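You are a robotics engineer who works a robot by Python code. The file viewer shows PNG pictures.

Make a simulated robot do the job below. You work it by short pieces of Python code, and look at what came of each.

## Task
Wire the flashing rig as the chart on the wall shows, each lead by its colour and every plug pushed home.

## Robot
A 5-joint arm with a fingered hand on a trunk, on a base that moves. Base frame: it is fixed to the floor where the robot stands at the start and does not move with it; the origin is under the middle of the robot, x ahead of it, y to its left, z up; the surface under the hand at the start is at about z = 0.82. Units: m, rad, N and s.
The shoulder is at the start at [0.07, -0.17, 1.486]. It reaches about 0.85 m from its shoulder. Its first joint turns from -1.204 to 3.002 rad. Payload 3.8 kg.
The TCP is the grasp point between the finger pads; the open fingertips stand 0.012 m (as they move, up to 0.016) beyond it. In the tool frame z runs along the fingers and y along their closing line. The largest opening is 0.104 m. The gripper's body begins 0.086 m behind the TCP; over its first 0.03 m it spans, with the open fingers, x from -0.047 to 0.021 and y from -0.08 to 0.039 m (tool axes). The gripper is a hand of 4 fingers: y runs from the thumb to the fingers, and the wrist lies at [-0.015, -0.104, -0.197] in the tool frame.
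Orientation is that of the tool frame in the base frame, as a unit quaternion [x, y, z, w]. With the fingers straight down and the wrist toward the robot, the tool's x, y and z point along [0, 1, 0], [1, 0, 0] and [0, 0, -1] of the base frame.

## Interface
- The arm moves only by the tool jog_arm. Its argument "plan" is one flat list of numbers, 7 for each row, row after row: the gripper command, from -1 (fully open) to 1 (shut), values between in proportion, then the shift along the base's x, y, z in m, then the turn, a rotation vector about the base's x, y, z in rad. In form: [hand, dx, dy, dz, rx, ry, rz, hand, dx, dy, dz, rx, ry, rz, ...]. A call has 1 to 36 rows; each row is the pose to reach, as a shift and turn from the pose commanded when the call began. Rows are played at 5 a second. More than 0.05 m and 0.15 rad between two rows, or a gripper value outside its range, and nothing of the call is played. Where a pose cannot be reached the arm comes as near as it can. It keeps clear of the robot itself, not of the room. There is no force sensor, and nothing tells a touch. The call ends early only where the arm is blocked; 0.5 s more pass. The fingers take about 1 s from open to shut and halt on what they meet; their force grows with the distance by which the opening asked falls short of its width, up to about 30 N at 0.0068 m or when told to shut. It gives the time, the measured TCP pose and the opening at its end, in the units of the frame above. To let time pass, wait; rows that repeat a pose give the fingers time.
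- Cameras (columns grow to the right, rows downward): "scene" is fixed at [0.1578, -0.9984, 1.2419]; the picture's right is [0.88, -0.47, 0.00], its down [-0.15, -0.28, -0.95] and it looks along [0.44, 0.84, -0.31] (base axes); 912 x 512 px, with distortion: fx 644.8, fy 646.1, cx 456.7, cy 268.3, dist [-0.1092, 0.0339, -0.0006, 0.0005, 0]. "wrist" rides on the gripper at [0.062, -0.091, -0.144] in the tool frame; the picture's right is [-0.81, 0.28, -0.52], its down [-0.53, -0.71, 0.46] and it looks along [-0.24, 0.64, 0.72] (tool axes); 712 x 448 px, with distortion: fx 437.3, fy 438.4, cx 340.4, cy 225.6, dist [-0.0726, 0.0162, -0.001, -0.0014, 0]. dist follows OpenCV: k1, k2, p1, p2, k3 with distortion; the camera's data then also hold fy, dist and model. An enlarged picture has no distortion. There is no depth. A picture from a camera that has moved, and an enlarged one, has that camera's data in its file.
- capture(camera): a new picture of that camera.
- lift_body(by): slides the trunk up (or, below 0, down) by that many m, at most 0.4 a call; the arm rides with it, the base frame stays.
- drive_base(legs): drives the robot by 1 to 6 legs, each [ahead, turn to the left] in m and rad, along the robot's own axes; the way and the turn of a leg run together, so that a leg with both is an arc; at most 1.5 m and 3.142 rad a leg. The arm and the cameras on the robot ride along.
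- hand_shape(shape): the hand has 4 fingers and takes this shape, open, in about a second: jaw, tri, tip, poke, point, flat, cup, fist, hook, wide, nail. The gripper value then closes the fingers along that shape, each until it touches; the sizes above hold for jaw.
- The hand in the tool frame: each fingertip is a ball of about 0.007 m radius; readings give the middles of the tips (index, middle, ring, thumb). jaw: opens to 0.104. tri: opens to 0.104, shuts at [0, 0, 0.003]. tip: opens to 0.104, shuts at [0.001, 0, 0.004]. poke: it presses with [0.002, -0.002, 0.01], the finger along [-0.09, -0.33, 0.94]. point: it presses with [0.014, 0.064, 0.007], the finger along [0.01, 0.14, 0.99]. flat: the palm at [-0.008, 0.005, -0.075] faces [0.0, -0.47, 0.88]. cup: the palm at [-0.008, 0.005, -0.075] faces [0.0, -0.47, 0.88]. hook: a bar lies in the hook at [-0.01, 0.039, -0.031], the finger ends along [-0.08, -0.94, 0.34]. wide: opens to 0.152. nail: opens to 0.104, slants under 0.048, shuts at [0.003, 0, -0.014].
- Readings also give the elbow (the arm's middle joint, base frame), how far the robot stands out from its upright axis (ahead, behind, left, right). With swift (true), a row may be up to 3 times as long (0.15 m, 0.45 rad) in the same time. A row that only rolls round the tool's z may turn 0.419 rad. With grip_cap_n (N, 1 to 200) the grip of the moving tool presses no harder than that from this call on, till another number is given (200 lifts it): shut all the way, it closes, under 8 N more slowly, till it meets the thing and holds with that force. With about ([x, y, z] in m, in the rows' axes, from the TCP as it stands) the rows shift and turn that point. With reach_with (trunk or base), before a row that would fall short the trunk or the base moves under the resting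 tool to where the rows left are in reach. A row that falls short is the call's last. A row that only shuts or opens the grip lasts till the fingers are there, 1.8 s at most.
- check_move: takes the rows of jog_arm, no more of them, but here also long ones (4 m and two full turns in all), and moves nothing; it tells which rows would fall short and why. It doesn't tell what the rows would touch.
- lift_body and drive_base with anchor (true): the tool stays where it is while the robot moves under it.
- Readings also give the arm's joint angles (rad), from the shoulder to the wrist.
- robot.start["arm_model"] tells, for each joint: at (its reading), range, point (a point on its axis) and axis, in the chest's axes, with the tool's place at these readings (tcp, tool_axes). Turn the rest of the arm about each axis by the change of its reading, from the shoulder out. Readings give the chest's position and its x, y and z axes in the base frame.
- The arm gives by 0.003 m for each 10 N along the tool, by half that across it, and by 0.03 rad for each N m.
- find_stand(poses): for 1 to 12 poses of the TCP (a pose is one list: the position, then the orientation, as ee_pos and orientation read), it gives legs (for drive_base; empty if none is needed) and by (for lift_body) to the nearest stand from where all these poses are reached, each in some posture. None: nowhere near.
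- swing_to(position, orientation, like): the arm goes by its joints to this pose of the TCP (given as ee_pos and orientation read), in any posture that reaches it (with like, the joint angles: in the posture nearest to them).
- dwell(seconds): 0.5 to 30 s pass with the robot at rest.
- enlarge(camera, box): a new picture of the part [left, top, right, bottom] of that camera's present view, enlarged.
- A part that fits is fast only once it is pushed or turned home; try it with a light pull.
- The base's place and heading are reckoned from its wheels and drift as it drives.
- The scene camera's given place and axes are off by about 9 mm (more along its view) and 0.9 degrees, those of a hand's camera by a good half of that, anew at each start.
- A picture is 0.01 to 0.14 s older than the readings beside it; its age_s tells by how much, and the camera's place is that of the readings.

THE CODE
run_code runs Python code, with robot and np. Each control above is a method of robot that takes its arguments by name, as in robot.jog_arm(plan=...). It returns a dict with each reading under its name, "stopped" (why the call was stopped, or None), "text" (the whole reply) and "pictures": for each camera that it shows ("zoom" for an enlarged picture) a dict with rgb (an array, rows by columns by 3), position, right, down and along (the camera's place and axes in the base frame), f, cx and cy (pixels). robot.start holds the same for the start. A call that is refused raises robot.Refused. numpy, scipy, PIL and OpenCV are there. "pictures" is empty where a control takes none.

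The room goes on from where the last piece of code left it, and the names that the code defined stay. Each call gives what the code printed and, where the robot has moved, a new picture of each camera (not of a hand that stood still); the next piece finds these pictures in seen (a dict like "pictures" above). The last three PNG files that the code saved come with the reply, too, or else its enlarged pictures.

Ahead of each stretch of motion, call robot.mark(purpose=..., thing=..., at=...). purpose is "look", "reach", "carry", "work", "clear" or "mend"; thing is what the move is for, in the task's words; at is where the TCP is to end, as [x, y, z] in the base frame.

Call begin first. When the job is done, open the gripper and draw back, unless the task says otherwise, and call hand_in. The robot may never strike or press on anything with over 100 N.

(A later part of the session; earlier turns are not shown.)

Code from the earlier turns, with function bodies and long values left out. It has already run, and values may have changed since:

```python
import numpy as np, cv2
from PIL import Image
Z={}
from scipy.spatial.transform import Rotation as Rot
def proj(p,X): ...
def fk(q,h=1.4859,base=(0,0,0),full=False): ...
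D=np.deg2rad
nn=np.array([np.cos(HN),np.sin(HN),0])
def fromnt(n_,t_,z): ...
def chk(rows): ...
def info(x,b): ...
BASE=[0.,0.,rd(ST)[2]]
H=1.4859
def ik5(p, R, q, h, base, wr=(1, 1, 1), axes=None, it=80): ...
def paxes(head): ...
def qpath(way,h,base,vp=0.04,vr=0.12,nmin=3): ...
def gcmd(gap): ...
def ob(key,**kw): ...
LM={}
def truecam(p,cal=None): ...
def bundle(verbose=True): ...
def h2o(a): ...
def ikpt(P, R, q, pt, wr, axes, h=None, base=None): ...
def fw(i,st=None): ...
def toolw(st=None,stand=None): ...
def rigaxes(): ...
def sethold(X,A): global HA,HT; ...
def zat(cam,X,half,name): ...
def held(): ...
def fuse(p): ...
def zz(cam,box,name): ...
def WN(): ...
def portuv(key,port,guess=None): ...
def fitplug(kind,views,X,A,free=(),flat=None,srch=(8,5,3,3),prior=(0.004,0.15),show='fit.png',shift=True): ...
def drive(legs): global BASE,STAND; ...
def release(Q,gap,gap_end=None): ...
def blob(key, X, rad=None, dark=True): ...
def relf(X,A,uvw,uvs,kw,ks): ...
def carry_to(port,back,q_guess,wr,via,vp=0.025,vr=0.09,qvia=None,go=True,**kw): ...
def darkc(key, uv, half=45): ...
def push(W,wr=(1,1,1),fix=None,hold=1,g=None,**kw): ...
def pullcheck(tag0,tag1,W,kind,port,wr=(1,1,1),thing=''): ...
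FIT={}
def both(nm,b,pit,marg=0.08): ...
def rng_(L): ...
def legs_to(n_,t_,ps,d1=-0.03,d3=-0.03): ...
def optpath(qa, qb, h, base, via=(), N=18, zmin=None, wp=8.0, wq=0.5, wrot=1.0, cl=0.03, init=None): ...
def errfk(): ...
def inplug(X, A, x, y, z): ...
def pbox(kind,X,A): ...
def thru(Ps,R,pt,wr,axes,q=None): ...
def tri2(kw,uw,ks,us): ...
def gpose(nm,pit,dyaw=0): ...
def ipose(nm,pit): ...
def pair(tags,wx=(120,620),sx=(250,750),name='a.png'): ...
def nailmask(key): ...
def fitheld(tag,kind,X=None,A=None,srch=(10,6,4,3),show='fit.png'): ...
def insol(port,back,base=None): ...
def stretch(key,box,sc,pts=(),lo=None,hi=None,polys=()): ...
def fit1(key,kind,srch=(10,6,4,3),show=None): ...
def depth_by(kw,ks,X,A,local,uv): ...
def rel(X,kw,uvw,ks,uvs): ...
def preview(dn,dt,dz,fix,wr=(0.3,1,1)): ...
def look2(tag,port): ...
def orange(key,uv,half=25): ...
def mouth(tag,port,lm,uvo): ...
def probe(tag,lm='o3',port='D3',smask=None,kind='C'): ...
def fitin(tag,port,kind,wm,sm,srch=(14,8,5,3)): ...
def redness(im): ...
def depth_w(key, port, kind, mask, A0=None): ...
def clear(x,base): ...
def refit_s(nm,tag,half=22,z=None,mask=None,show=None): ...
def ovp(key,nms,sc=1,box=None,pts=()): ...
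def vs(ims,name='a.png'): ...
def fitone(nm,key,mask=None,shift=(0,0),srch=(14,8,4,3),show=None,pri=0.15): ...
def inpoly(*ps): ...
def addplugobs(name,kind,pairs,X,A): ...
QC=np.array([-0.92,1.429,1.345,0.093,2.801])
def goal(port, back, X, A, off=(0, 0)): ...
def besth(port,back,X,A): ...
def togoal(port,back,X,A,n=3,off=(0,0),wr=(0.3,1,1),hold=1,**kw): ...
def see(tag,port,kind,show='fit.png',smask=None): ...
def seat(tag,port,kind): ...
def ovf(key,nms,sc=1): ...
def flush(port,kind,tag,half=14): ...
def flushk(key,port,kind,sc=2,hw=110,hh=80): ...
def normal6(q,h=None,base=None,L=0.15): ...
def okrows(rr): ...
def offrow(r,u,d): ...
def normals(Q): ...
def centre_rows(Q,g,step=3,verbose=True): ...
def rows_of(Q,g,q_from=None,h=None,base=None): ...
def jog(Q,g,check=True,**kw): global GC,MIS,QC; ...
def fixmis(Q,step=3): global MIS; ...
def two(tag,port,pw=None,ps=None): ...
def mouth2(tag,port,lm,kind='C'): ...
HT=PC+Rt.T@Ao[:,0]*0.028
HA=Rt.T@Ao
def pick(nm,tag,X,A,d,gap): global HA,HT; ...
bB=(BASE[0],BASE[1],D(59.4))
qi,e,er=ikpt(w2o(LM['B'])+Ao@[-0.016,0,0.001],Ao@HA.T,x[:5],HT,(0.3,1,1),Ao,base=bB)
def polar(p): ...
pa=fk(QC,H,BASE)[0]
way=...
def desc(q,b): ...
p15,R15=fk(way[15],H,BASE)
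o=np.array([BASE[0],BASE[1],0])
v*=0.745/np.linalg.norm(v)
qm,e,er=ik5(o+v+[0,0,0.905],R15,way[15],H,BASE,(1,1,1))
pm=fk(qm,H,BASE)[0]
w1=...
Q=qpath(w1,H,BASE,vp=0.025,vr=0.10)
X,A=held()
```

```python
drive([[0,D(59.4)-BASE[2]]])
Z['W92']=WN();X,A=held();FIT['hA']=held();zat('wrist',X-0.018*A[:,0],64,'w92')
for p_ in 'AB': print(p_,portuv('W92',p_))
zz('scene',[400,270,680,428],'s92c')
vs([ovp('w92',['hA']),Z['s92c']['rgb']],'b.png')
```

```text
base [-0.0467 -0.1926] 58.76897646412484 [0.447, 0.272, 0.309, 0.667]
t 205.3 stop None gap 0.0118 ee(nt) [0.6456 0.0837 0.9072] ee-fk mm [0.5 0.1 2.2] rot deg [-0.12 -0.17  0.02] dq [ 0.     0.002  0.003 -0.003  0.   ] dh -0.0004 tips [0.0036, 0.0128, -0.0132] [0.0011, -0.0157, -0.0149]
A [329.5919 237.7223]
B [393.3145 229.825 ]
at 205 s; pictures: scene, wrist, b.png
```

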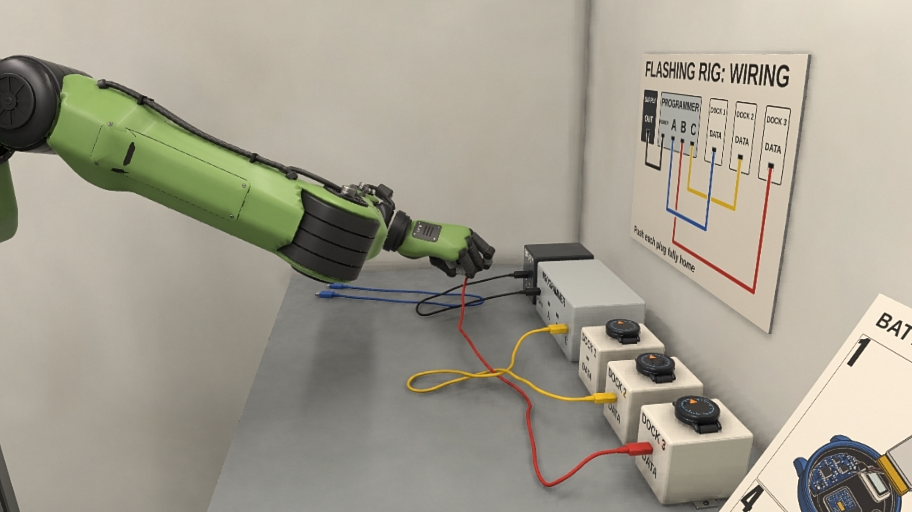

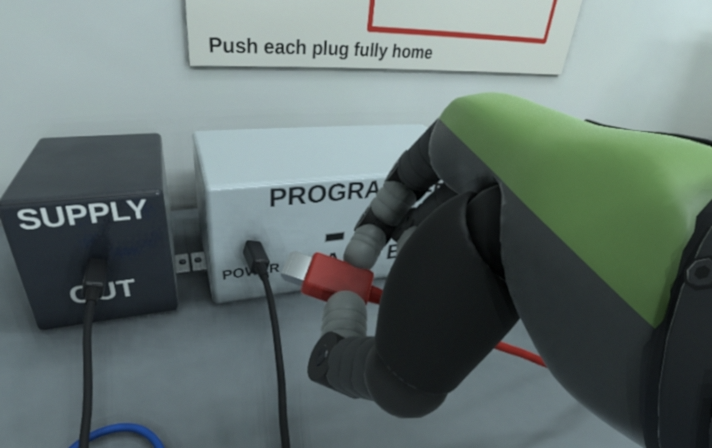

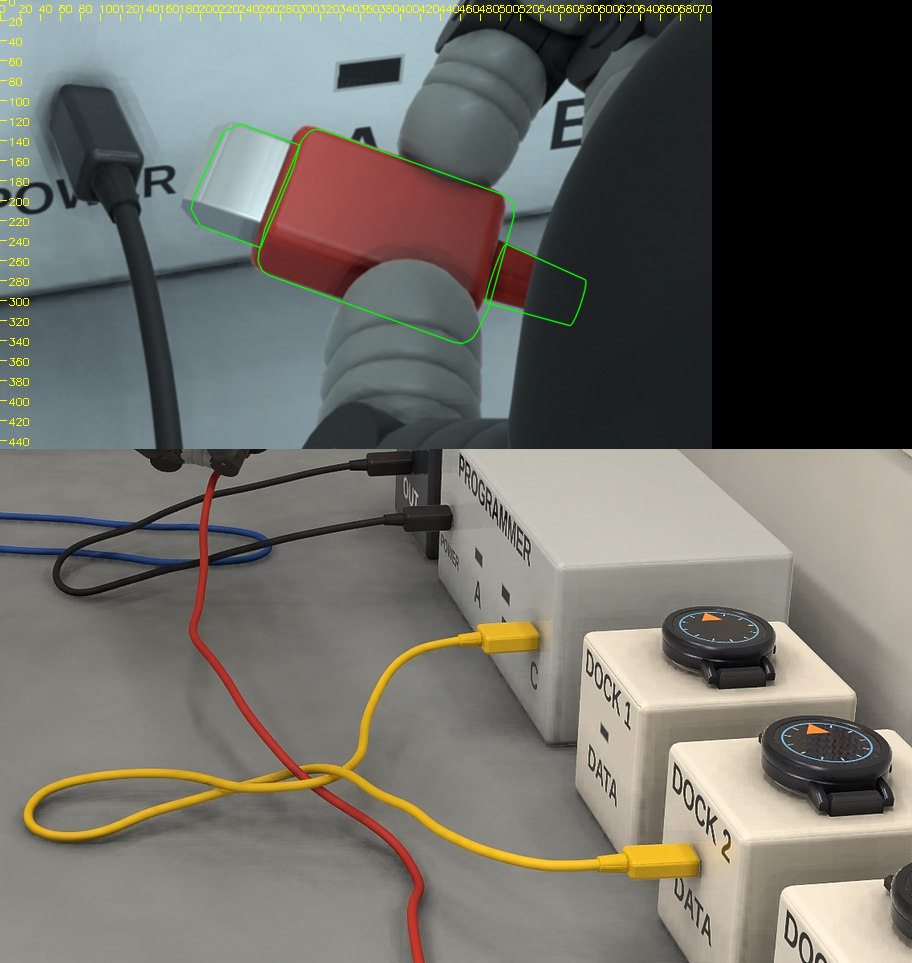

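```python
ob('w92',A=(*darkc('w92',(368,73),50),1.0));bundle()
Aw=paxes(rigaxes());hn=h2o(rigaxes());Ao=paxes(hn)
X,A=fit1('w92','A',srch=(14,8,4,3));sethold(X,A)
for b in (0.004,0,-0.003): 
    try: print(b,info(besth('B',b,X,A),BASE),besth('B',b,X,A)[5],H)
    except Exception as e: print(b,e)
P,R=goal('B',0.015,X,A);qi,e,er=ikpt(P,R,qi,HT,(0.3,1,1),Ao);print(qi,e,er)
for back in (0,-0.004,-0.016):
    P,R=goal('B',back,X,A);print(back,ikpt(P,R,qi,HT,(0.3,1,1),Ao))
```

```text
w92 blob px 1510 extent 63 31
cost 58.78767257812985 w [ 0.0006  0.0029 -0.0024 -0.0088  0.0004 -0.0064] s [-0.0044  0.0061 -0.0157  0.0031 -0.0014  0.0046] stands {0: array([0., 0., 0.]), 1: array([ 0.001 , -0.0012,  0.0111]), 2: array([0.0015, 0.0028, 0.0044]), 3: array([ 0.0036,  0.0009, -0.0023]), 4: array([0.0026, 0.0019, 0.0044]), 5: array([0.0025, 0.0005, 0.0011]), 6: array([0.002 , 0.0009, 0.001 ]), 7: array([0.0021, 0.0017, 0.0049])}
  big w3_k f0 [-4.6891 -0.407 ]
  big W17 B [ 1.3764 -3.0963]
fit A n 113 med|r| 0.34 tip [0.6544 0.1113 0.9215] head 58.93 pitch 11.53 roll -15.87 ray miss mm 0.00
HT [ 0.0272 -0.0008 -0.0008] axis [ 0.9327 -0.0155  0.3603]
0.004 q=[ 0.56  0.95  0.78 -1.85  2.35] h=1.19 sv=0.107 dn=-1.5 dt=-1.5 dz=0.3 cl=0.04 1.18921972380358 1.201122834909442
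0 q=[ 0.58  0.99  0.83 -1.91  2.31] h=1.16 sv=0.113 dn=-1.5 dt=-1.5 dz=0.1 cl=0.04 1.1574754364830697 1.201122834909442
-0.003 list index out of range
[ 0.5202  0.9326  0.8126 -1.8758  2.3792] 3.6261326768787076e-06 [-1.4046  0.0127 -0.0569]
0 (array([ 0.5761,  0.9422,  0.7241, -1.7967,  2.3602]), np.float64(3.0550230343986636e-06), array([ 1.0904, -0.02  ,  0.05  ]))
-0.004 (array([ 0.5922,  0.9449,  0.6991, -1.7743,  2.3549]), np.float64(5.2165770163429685e-06), array([ 1.8208, -0.0388,  0.0863]))
-0.016 (array([ 0.644 ,  0.9534,  0.62  , -1.7024,  2.3384]), np.float64(1.281809366611096e-05), array([ 4.2038, -0.1338,  0.2202]))
at 205 s; pictures: none, as the robot has not moved
```

```python
pa=fk(QC,H,BASE)[0];pb=fk(qi,H,BASE)[0]
way=optpath(QC,qi,H,BASE,zmin=lambda p:min(0.90,pb[2]+0.55*np.linalg.norm((p-pb)[:2])),xpen=lambda p,R:[60*max(0,p@nn-pb@nn)],N=10)
Q=qpath(way,H,BASE,vp=0.02,vr=0.09)
for k in range(0,len(Q),2): print(k,np.round(Q[k],2),desc(Q[k],BASE))
fixmis(Q,4)
jog(Q,1)
see('93','B','A')
X,A=fitheld('93','A',srch=(14,8,4,3));print('port-tip',1000*Aw.T@(LM['B']-X))
```

```text
0 [-0.19  1.14  1.8  -1.69  2.34] [0.648 0.081 0.904] head 57 pitch 12 roll -15 cl 0.111
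2 [-0.09  1.09  1.71 -1.77  2.33] [0.66  0.068 0.901] head 49 pitch 11 roll -14 cl 0.109
4 [ 0.02  1.03  1.58 -1.84  2.32] [0.675 0.054 0.894] head 38 pitch 10 roll -11 cl 0.104
6 [ 0.14  0.99  1.43 -1.88  2.32] [0.687 0.039 0.885] head 28 pitch 8 roll -9 cl 0.093
8 [ 0.25  0.96  1.25 -1.91  2.34] [0.699 0.024 0.874] head 19 pitch 6 roll -6 cl 0.078
10 [ 0.38  0.94  1.05 -1.91  2.35] [0.709 0.008 0.863] head 9 pitch 3 roll -4 cl 0.063
12 [ 0.5   0.93  0.85 -1.88  2.37] [ 0.715 -0.005  0.855] head 1 pitch 0 roll -2 cl 0.052
centres {0: -2.0, 4: -0.25, 8: 0.5, 12: 0.0, 13: 0.0} widths [8.5, 5.0, 5.0, 4.5, 6.5]
MIS [ 1.6958 -0.0092  1.8401] [0.0141 0.1405 0.0387] resid [-1.12  0.38  0.8  -0.08 -0.11]
t 209.3 stop None gap 0.0115 ee(nt) [ 0.7162 -0.0072  0.852 ] ee-fk mm [-0.4  1.2 -0.8] rot deg [-0.21 -0.58  0.52] dq [-0.01  -0.003  0.016 -0.002  0.009] dh -0.0004 tips [0.0036, 0.0128, -0.0132] [0.0011, -0.0157, -0.0149]
fit A n 159 med|r| 0.63 tip [0.7429 0.0015 0.863 ] head 0.73 pitch 1.13 roll -3.70 ray miss mm 0.58
HT [ 0.0269 -0.0014 -0.0013] axis [ 0.937  -0.024   0.3484]
tips in plug frame [array([-26.3, -13.4,   3.5]), array([-28.6,  15.1,   3.3])]
port-tip [15.283  -1.8394  2.2419]
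at 209 s; pictures: scene, wrist, b.png, fit.png
```

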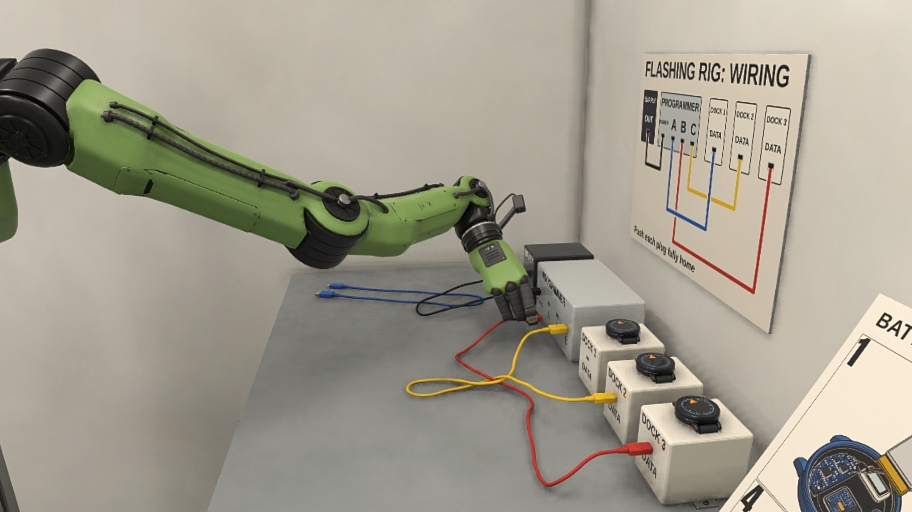

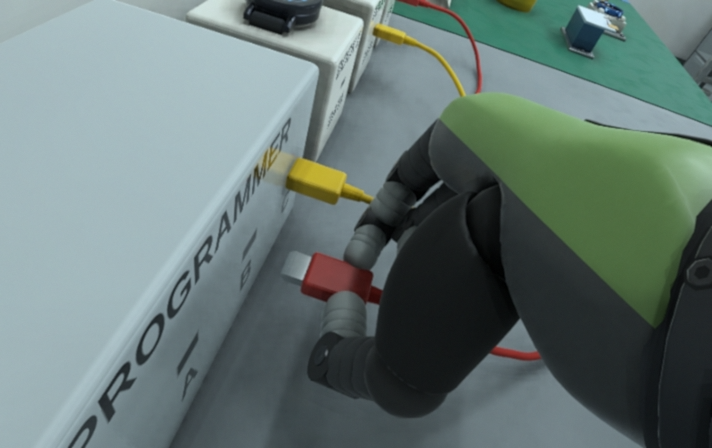

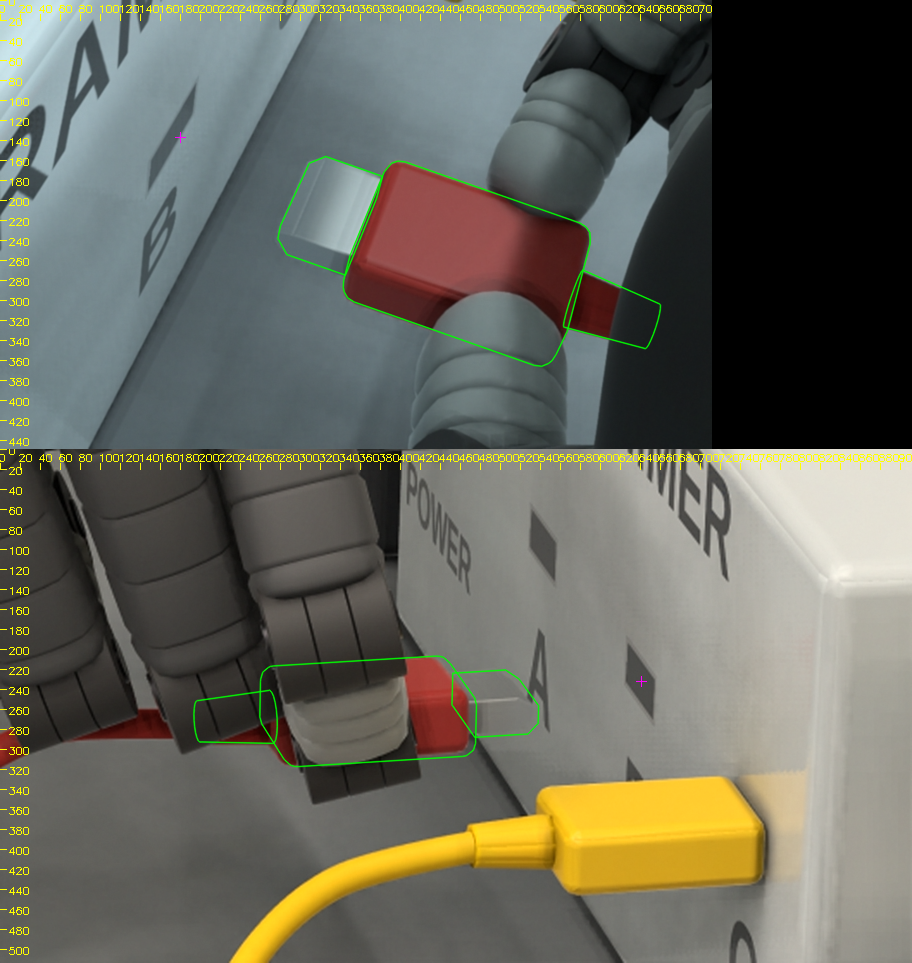

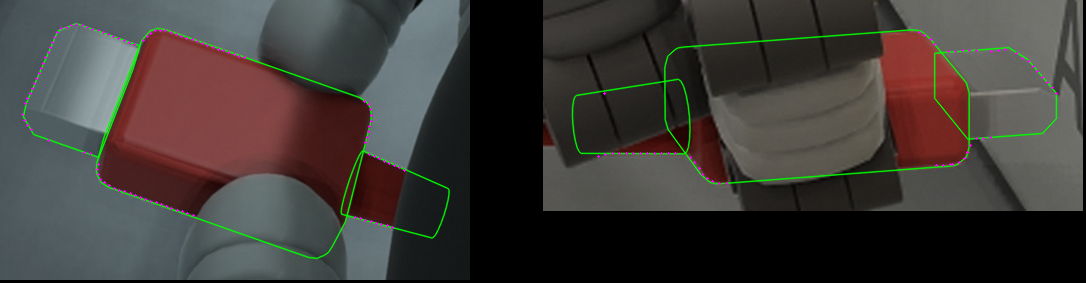

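```python
uw=darkc('w93',(171,140),66);us=darkc('s93',(640,233),50);ua=darkc('W93',(187,353),28)
print(uw,us,ua,portuv('W93','A'))
ob('w93',B=(*uw,1.0));ob('W93',A=(*ua,0.6));bundle(False);Aw=paxes(rigaxes())
X,A=held();X,A=fitheld('93','A',X,A,srch=(10,6,4,3))
r_=rel(X,'w93',uw,'s93',us);off=(r_-1000*Aw.T@(LM['B']-X))/1000;print(off)
```

```text
w93 blob px 1222 extent 47 105
s93 blob px 1207 extent 29 74
W93 blob px 206 extent 20 39
[171.2193 137.1203] [639.8376 231.4151] [187.1068 353.6748] [191.9344 352.978 ]
fit A n 160 med|r| 0.72 tip [0.7422 0.0011 0.8631] head 0.87 pitch 1.06 roll -3.85 ray miss mm 0.15
HT [ 0.0273 -0.0014 -0.0013] axis [ 0.9366 -0.0239  0.3496]
tips in plug frame [array([-26.7, -13.5,   3.2]), array([-29. ,  15.1,   3.1])]
port-tip mm [15.79 -1.34  2.14] miss 0.03
[-0.0001  0.      0.    ]
at 209 s; pictures: fit.png
```

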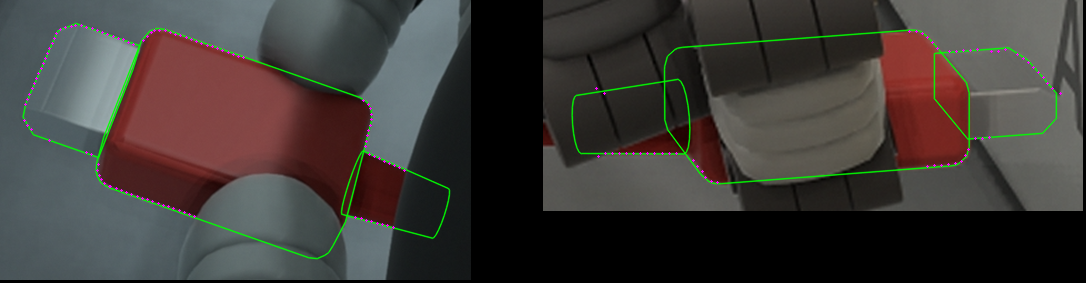

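```python
A=Aw@Rot.from_rotvec(np.deg2rad([-3.0,-0.6,0.6])).as_matrix();sethold(X,A)
togoal('B',0.0018,X,A,n=4)
def seeA(tag,port):
    Z['W'+tag]=WN();X,A=held();zat('wrist',X-0.008*A[:,0],66,'w'+tag);zat('scene',X-0.010*A[:,0],22,'s'+tag)
    c=truecam(Z['s'+tag]);ub=proj(c,X+A@[-0.016,0,0])[0][0];m=nailmask('s'+tag)
    X,A,_=fitplug('A',{'w'+tag:nailmask('w'+tag),'s'+tag:lambda p:m(p) and p[0]>ub},X,A,srch=(10,6,4,3),prior=(0.002,0.03),show='fit.png');sethold(X,A)
    print('port-tip',1000*Aw.T@(LM[port]-X));uw,us=portuv('w'+tag,port),portuv('s'+tag,port);print(uw,us)
    a,b=uw.astype(int),us.astype(int)
    Image.fromarray(np.hstack([stretch('w'+tag,np.array([a[0]-60,a[1]-85,a[0]+100,a[1]+95]),3,pts=[uw]),stretch('s'+tag,np.array([b[0]-110,b[1]-90,b[0]+50,b[1]+90]),3,pts=[us])])).save('a.png')
    return X,A
X,A=seeA('94','B')
```

```text
HT [ 0.0273 -0.0014 -0.0013] axis [ 0.9336 -0.0202  0.3577]
end err mm 0.00 rot [-0.45  0.01 -0.02] q [ 0.59  0.94  0.71 -1.81  2.35]
t 210.5 stop None gap 0.0115 ee(nt) [ 0.7296 -0.0075  0.8554] ee-fk mm [-0.9  1.4  0.3] rot deg [-0.19 -0.18  0.33] dq [-0.007 -0.002  0.015 -0.007  0.001] dh -0.0004 tips [0.0036, 0.0128, -0.0132] [0.0011, -0.0157, -0.0149]
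fit A n 153 med|r| 0.72 tip [ 0.756  -0.0002  0.8661] head 0.40 pitch 0.38 roll -0.53 ray miss mm 0.01
HT [ 0.0274 -0.0014 -0.0013] axis [ 0.9382 -0.0274  0.3449]
port-tip [ 2.0014  0.0004 -0.9194]
[274.7868 198.6166] [542.5636 258.0446]
at 211 s; pictures: scene, wrist, fit.png, a.png
```

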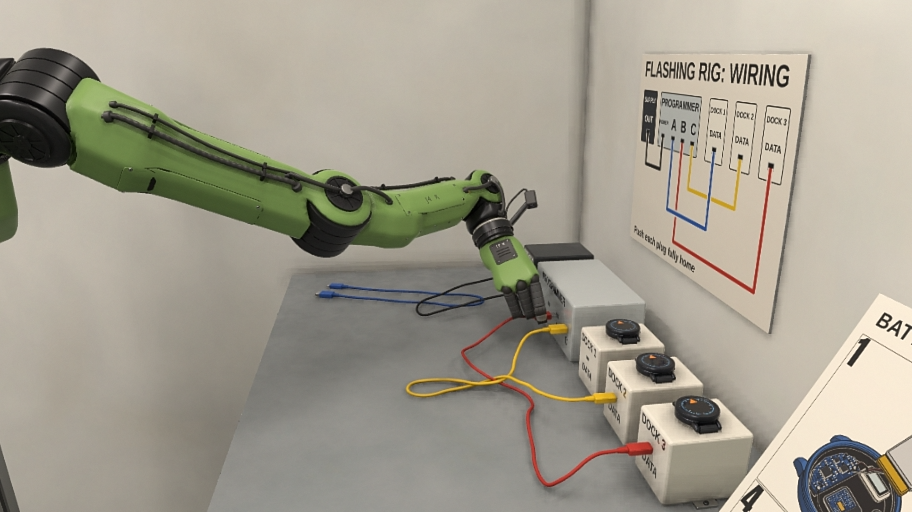

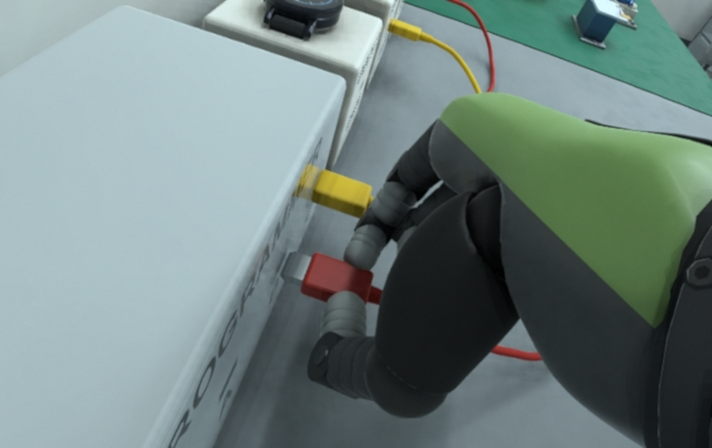

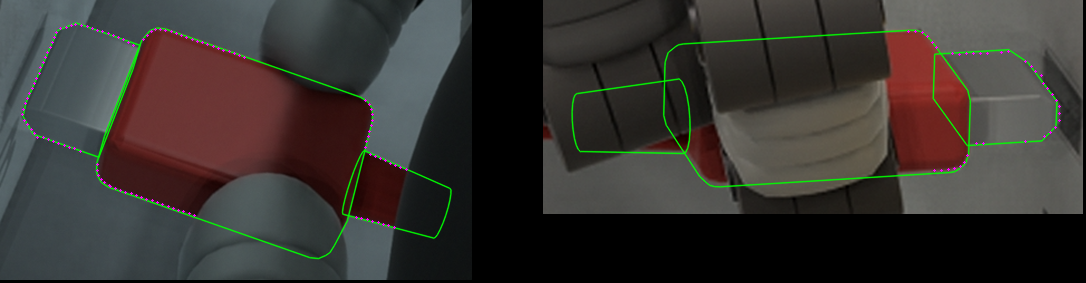

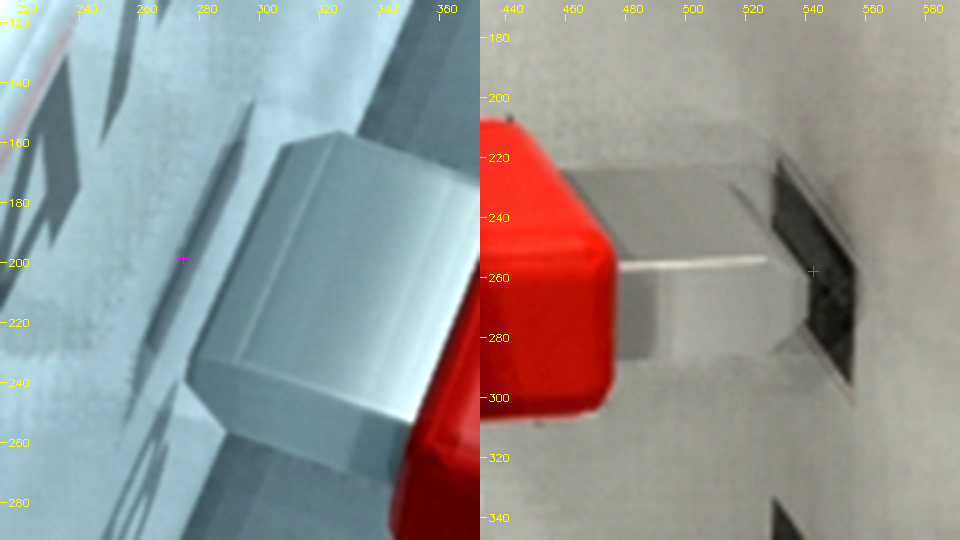

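```python
robot.mark(purpose='work',thing='push the red wide plug into socket B',at=[float(v) for v in fk(QC,H,BASE)[0]+0.011*nn])
push([(1.0,0,-0.8),(2.8,0,-0.8),(4.8,0,-0.8)],wr=(0.5,1,1),hold=0)
Z['W95']=WN();zat('scene',LM['B']-0.004*nn,12,'s95b');zat('wrist',LM['B']-0.006*nn,34,'w95b')
u,v=portuv('s95b','B').astype(int);u2,v2=portuv('w95b','B').astype(int)
Image.fromarray(np.hstack([stretch('s95b',np.array([u-100,v-100,u+60,v+100]),3),stretch('w95b',np.array([u2-90,v2-150,u2+150,v2+150]),2)])).save('a.png')
```

```text
end rot err [ 0.88 -0.06  0.12] pos 0.01
t 211.4 stop None gap 0.0115 ee(nt) [ 0.7329 -0.0087  0.8541] ee-fk mm [-2.5  0.2 -0.1] rot deg [-0.23 -0.11  0.12] dq [-0.008 -0.003  0.016 -0.013  0.004] dh -0.0004 tips [0.0036, 0.0128, -0.0132] [0.0011, -0.0157, -0.0149]
at 212 s; pictures: scene, wrist, a.png
```

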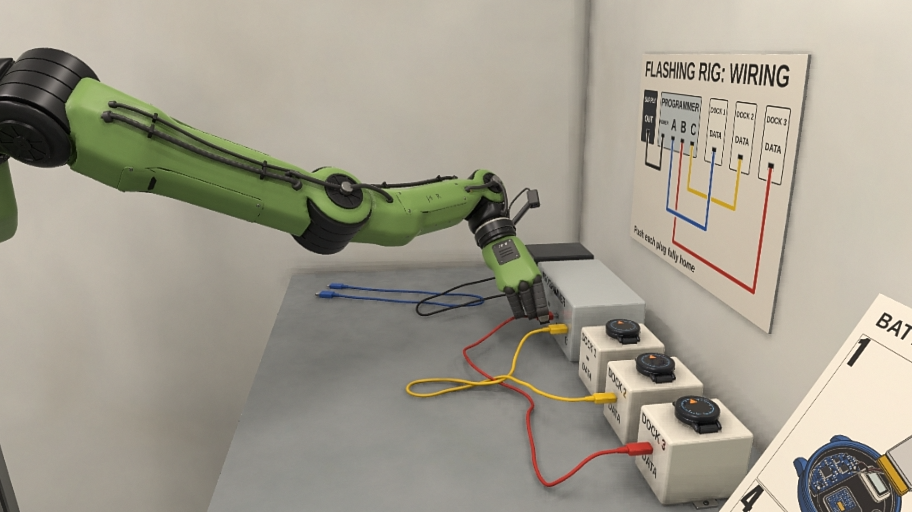

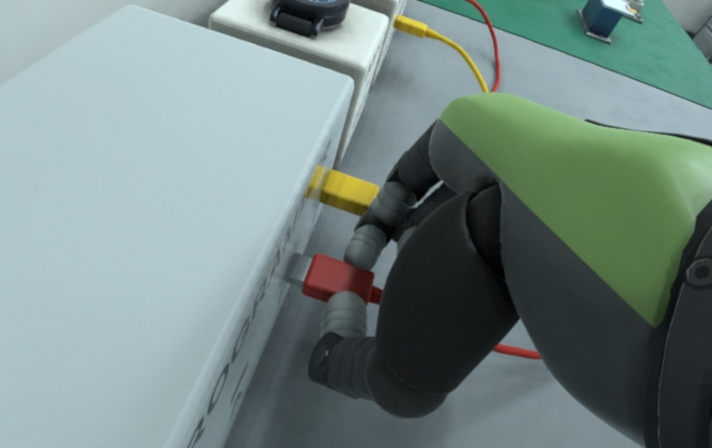

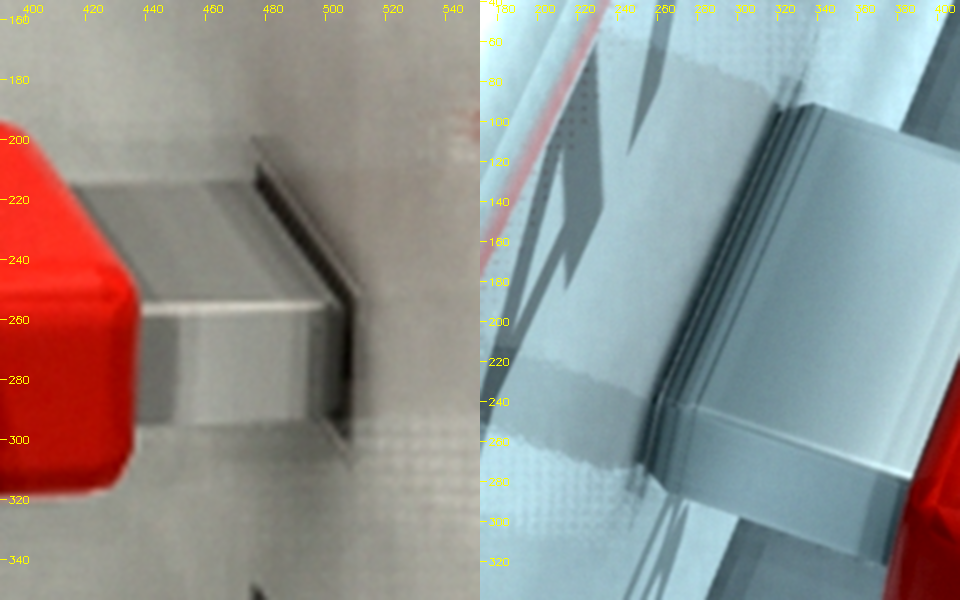

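```python
push([(1,0.1,0),(3.5,0.6,0.1),(6,1.1,0.3),(8.3,1.5,0.5),(10.3,1.8,0.6)],wr=(0.5,1,1),hold=0,grip_cap_n=200)
seat('96','B','A')
print('tips rel port',[np.round(1000*Aw.T@(fw(i)-LM['B']),1) for i in (0,3)])
```

```text
end rot err [ 2.2  -0.2   0.32] pos 0.02
t 213.0 stop None gap 0.011 ee(nt) [ 0.7397 -0.007   0.8565] ee-fk mm [-5.9 -0.2  1.8] rot deg [-0.45 -0.26 -0.32] dq [-0.016 -0.006  0.025 -0.022  0.012] dh -0.0003 tips [0.0042, 0.0132, -0.0135] [0.0017, -0.0132, -0.0159]
rigid-model depth mm 8.091115158792062
tips rel port [array([-18.3, -13.4,   5.3]), array([-20.9,  13.1,   6.6])]
at 213 s; pictures: scene, wrist, b.png
```

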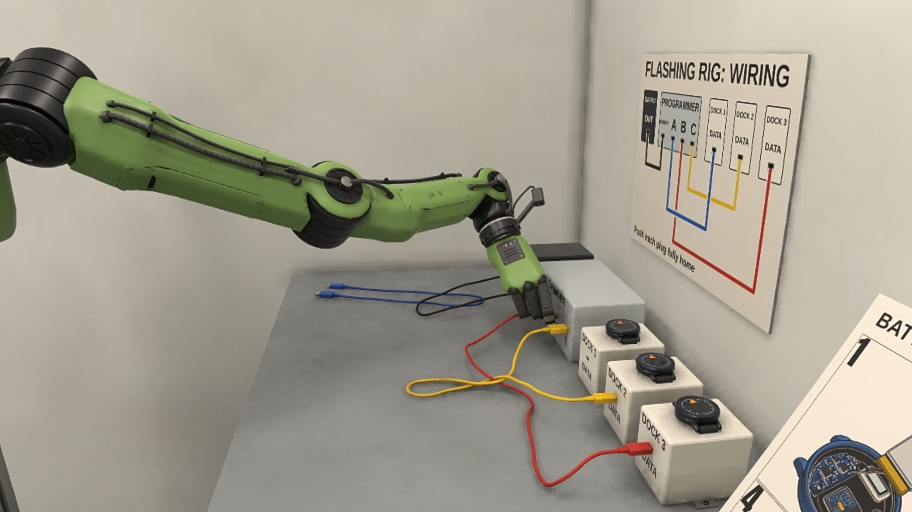

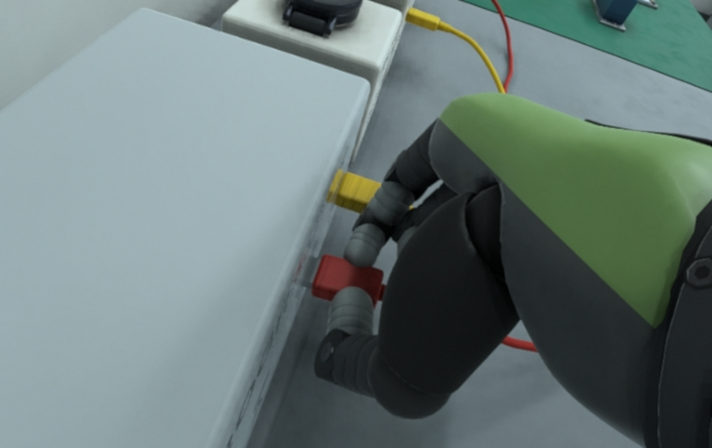

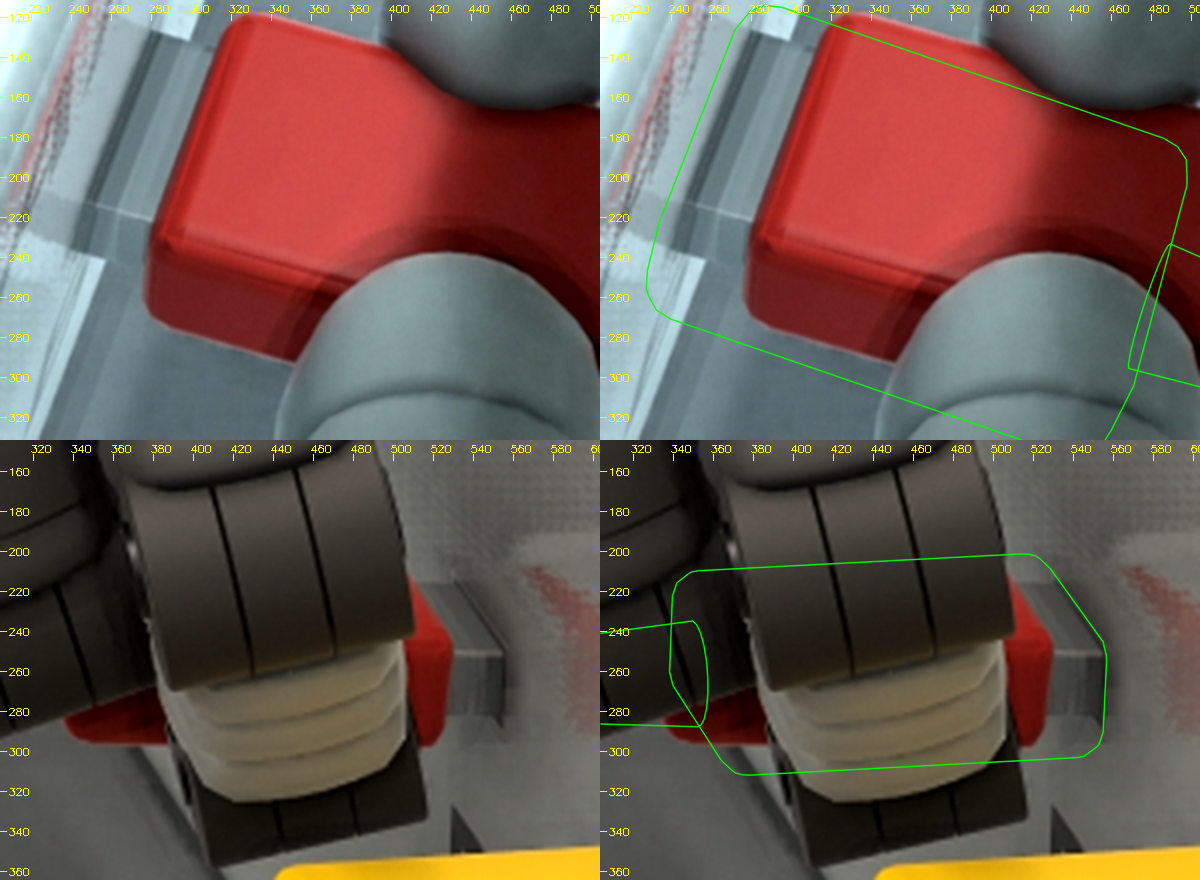

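```python
robot.mark(purpose='work',thing='take the red wide plug behind its shoulders to push it home in B',at=[float(v) for v in fk(QC,H,BASE)[0]-0.025*nn+[0,0,-0.003]])
go=gcmd(0.023)
push([(-5,-1.0,-0.3),(-6,-1.2,-0.4),(-13,-1.4,-1.2),(-21,-2.0,-2.4),(-25,-3.6,-3),(-25,-3.6,-3)],wr=(0.15,1,0.6),hold=0,g=[1,go,go,go,go,1],grip_cap_n=15)
seat('97','B','A')
print('tips rel port',[np.round(1000*Aw.T@(fw(i)-LM['B']),1) for i in (0,3)])
zat('wrist',LM['B']-0.028*nn,55,'w97b');FIT['hA']=(LM['B']+Aw[:,0]*0.0044,Aw);vs([ovf('w97b',['hA'])],'a.png')
```

```text
end rot err [-5.24  0.02 -0.15] pos 0.00
t 216.6 stop None gap 0.0002 ee(nt) [ 0.7183 -0.0088  0.8515] ee-fk mm [-2.3  2.5 -0.4] rot deg [-0.11 -0.22 -0.  ] dq [-0.006 -0.005  0.014 -0.009  0.006] dh -0.0006 tips [0.0054, 0.0047, -0.0136] [0.0034, -0.01, -0.0157]
rigid-model depth mm -13.89822160311198
tips rel port [array([-39. ,  -6.3,   0.8]), array([-41.3,   8.5,   0.8])]
at 217 s; pictures: scene, wrist, b.png, a.png
```

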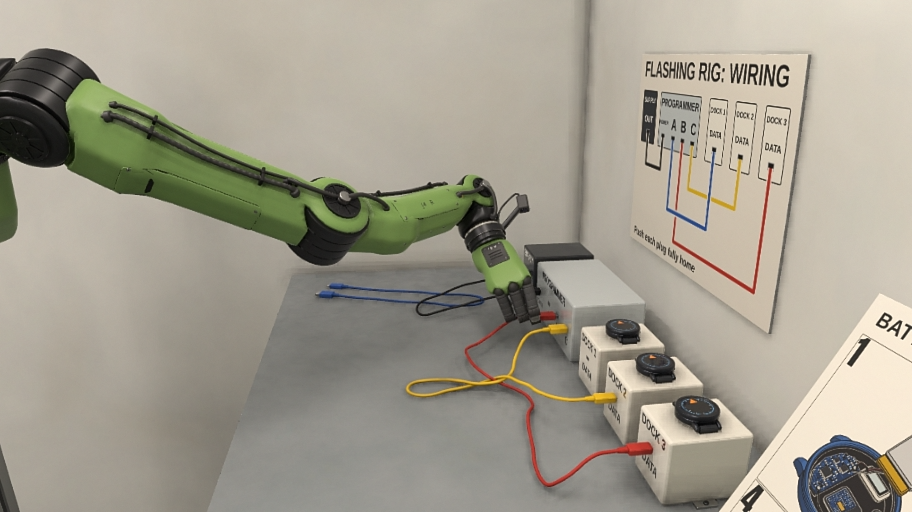

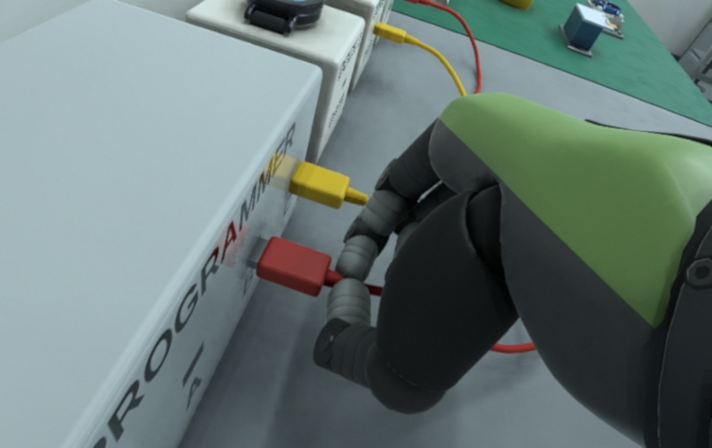

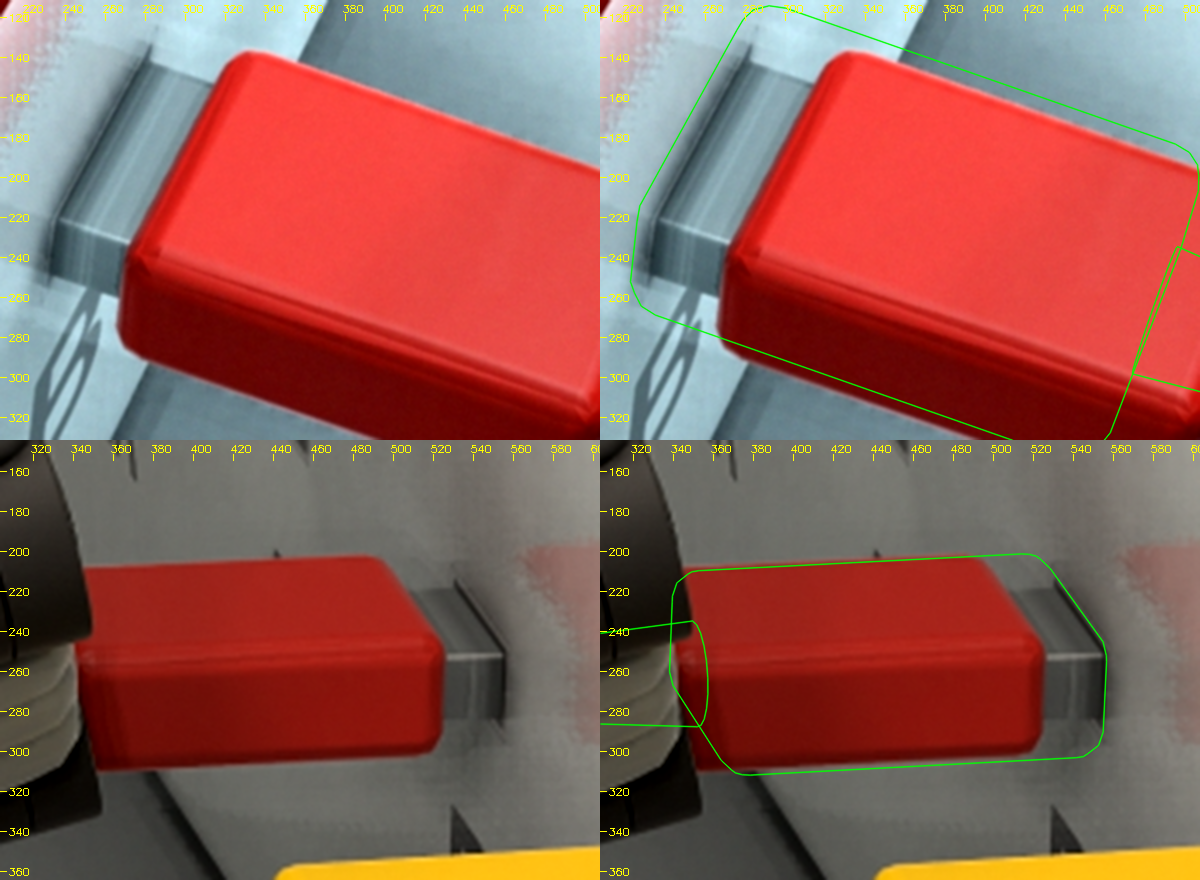

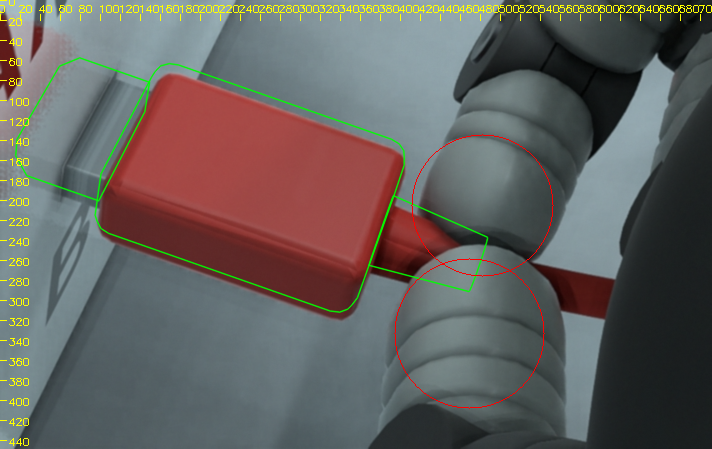

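```python
zat('scene',LM['B']-0.035*nn,21,'s97b')
FIT['hA']=(LM['C']+Aw[:,0]*0.0043,Aw);a=ovf('s57b',['hA']);FIT['hA']=(LM['B']+Aw[:,0]*0.0044,Aw);b=ovf('s97b',['hA'])
vs([a[60:440],b[60:440]],'a.png')
for k in ('s57b','s97b'):
    st=Z[k]['st'];pw,Rw=toolw(st,Z[k]['stand']);print(np.round(Aw.T@Rw,3).tolist())
```

```text
[[0.939, -0.004, 0.344], [0.012, -0.999, -0.046], [0.343, 0.048, -0.938]]
[[0.935, -0.021, 0.355], [0.012, -0.996, -0.089], [0.355, 0.088, -0.931]]
at 217 s; pictures: a.png
```

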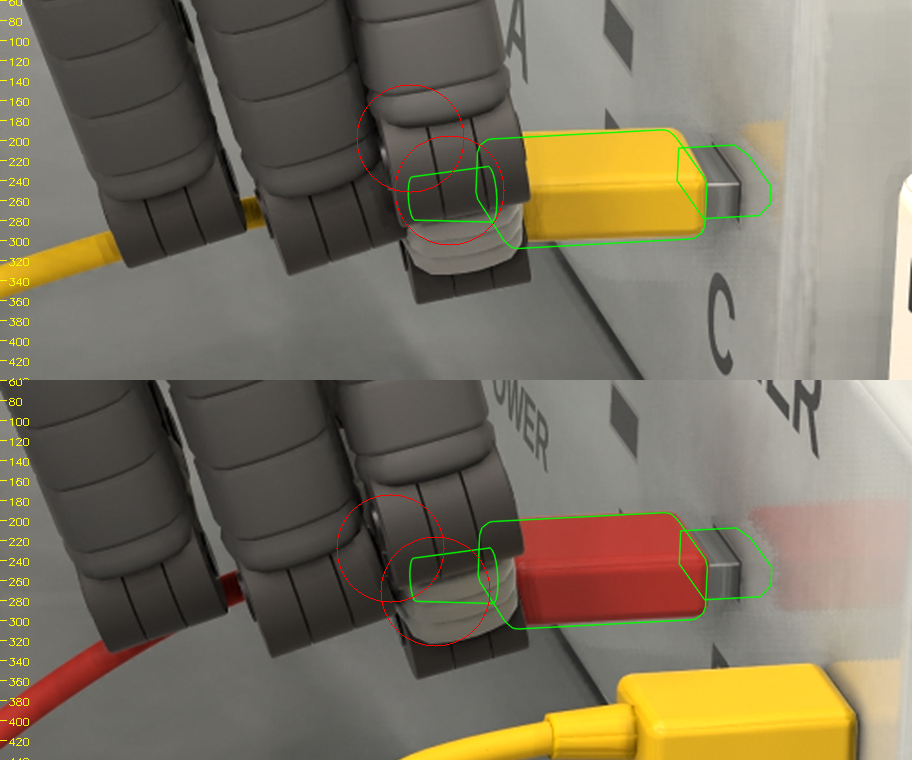

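```python
robot.mark(purpose='work',thing='push the red wide plug home in socket B',at=[float(v) for v in fk(QC,H,BASE)[0]+0.016*nn])
push([(2,0.2,-1.0),(5,0.5,-1.4),(8,0.9,-1.7),(11,1.2,-2.0),(13.5,1.4,-2.1)],wr=(0.15,1,0.6),hold=0,grip_cap_n=25)
seat('98','B','A')
print('tips rel port',[np.round(1000*Aw.T@(fw(i)-LM['B']),1) for i in (0,3)])
```

```text
end rot err [ 2.71 -0.02  0.09] pos 0.00
t 217.9 stop None gap 0.0002 ee(nt) [ 0.7261 -0.0074  0.8521] ee-fk mm [-8.   2.   2.4] rot deg [-0.53 -0.37 -0.13] dq [-0.019 -0.007  0.032 -0.025  0.014] dh 0.0012 tips [0.0038, 0.0053, -0.0139] [0.0005, -0.0092, -0.0153]
rigid-model depth mm -5.347912849387307
tips rel port [array([-32.1,  -6. ,   1. ]), array([-35.3,   8.6,   0.4])]
at 218 s; pictures: scene, wrist, b.png
```

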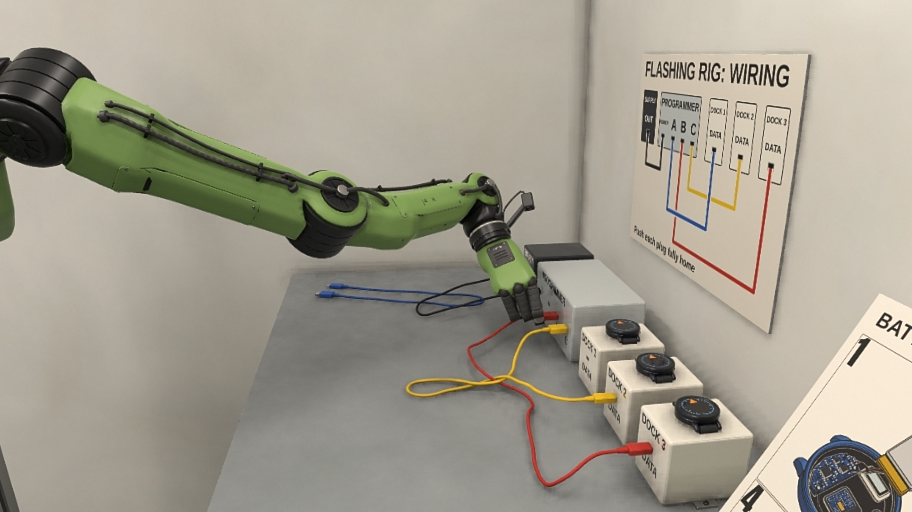

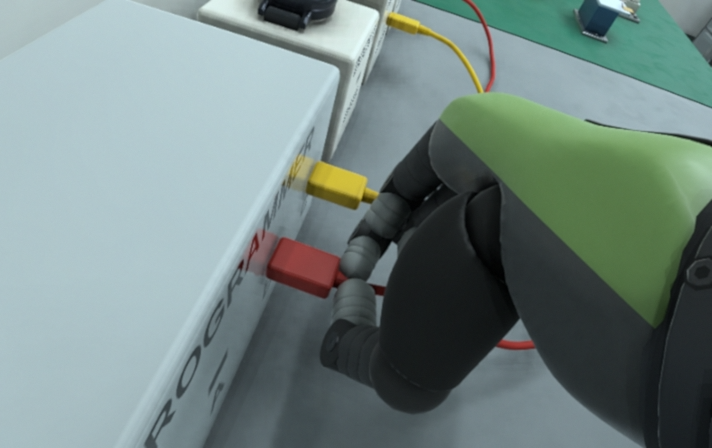

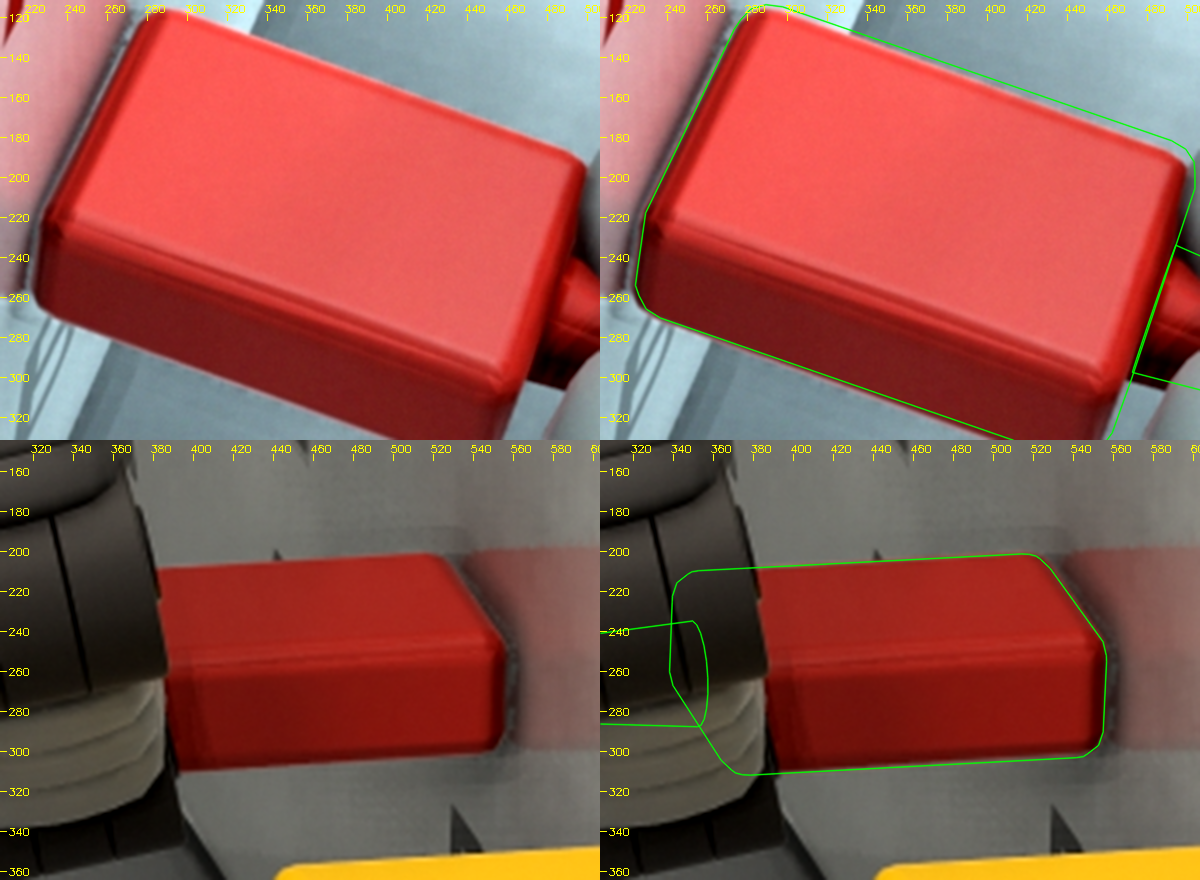

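```python
im0=flush('B','A','s98c')
push([(2.0,0.2,-0.3)],wr=(0.15,1,0.6),hold=1,grip_cap_n=25)
im1=flush('B','A','s99c')
robot.mark(purpose='clear',thing='red lead, wide plug in socket B',at=[float(v) for v in fk(QC,H,BASE)[0]-0.02*nn+[0,0,0.03]])
go=gcmd(0.020)
Qt=None
push([(-6,-0.6,1.0),(-7.5,-0.6,1.4),(-12,0.5,6),(-16,3,17),(-19,7,30)],wr=(0.15,1,0.6),hold=0,g=[1,go,go,go,go])
im2=flush('B','A','s100c');vs([im0[60:400],im1[60:400],im2[60:400]],'a.png')
```

```text
end rot err [ 0.43 -0.    0.01] pos 0.00
t 218.4 stop None gap 0.0002 ee(nt) [ 0.7263 -0.0073  0.8519] ee-fk mm [-9.8  1.8  2.5] rot deg [-0.48 -0.17 -0.4 ] dq [-0.014 -0.009  0.026 -0.025  0.015] dh 0.0020 tips [0.0038, 0.0053, -0.0139] [0.0005, -0.0092, -0.0153]
end rot err [-3.03  0.01 -0.09] pos 0.00
t 219.9 stop None gap 0.021 ee(nt) [ 0.7147 -0.0012  0.8797] ee-fk mm [-2.5  1.4  0.3] rot deg [-0.12 -0.19  0.  ] dq [-0.007 -0.005  0.014 -0.009  0.01 ] dh -0.0001 tips [0.0027, 0.0165, -0.0142] [0.0033, -0.0183, -0.0157]
at 220 s; pictures: scene, wrist, a.png
```

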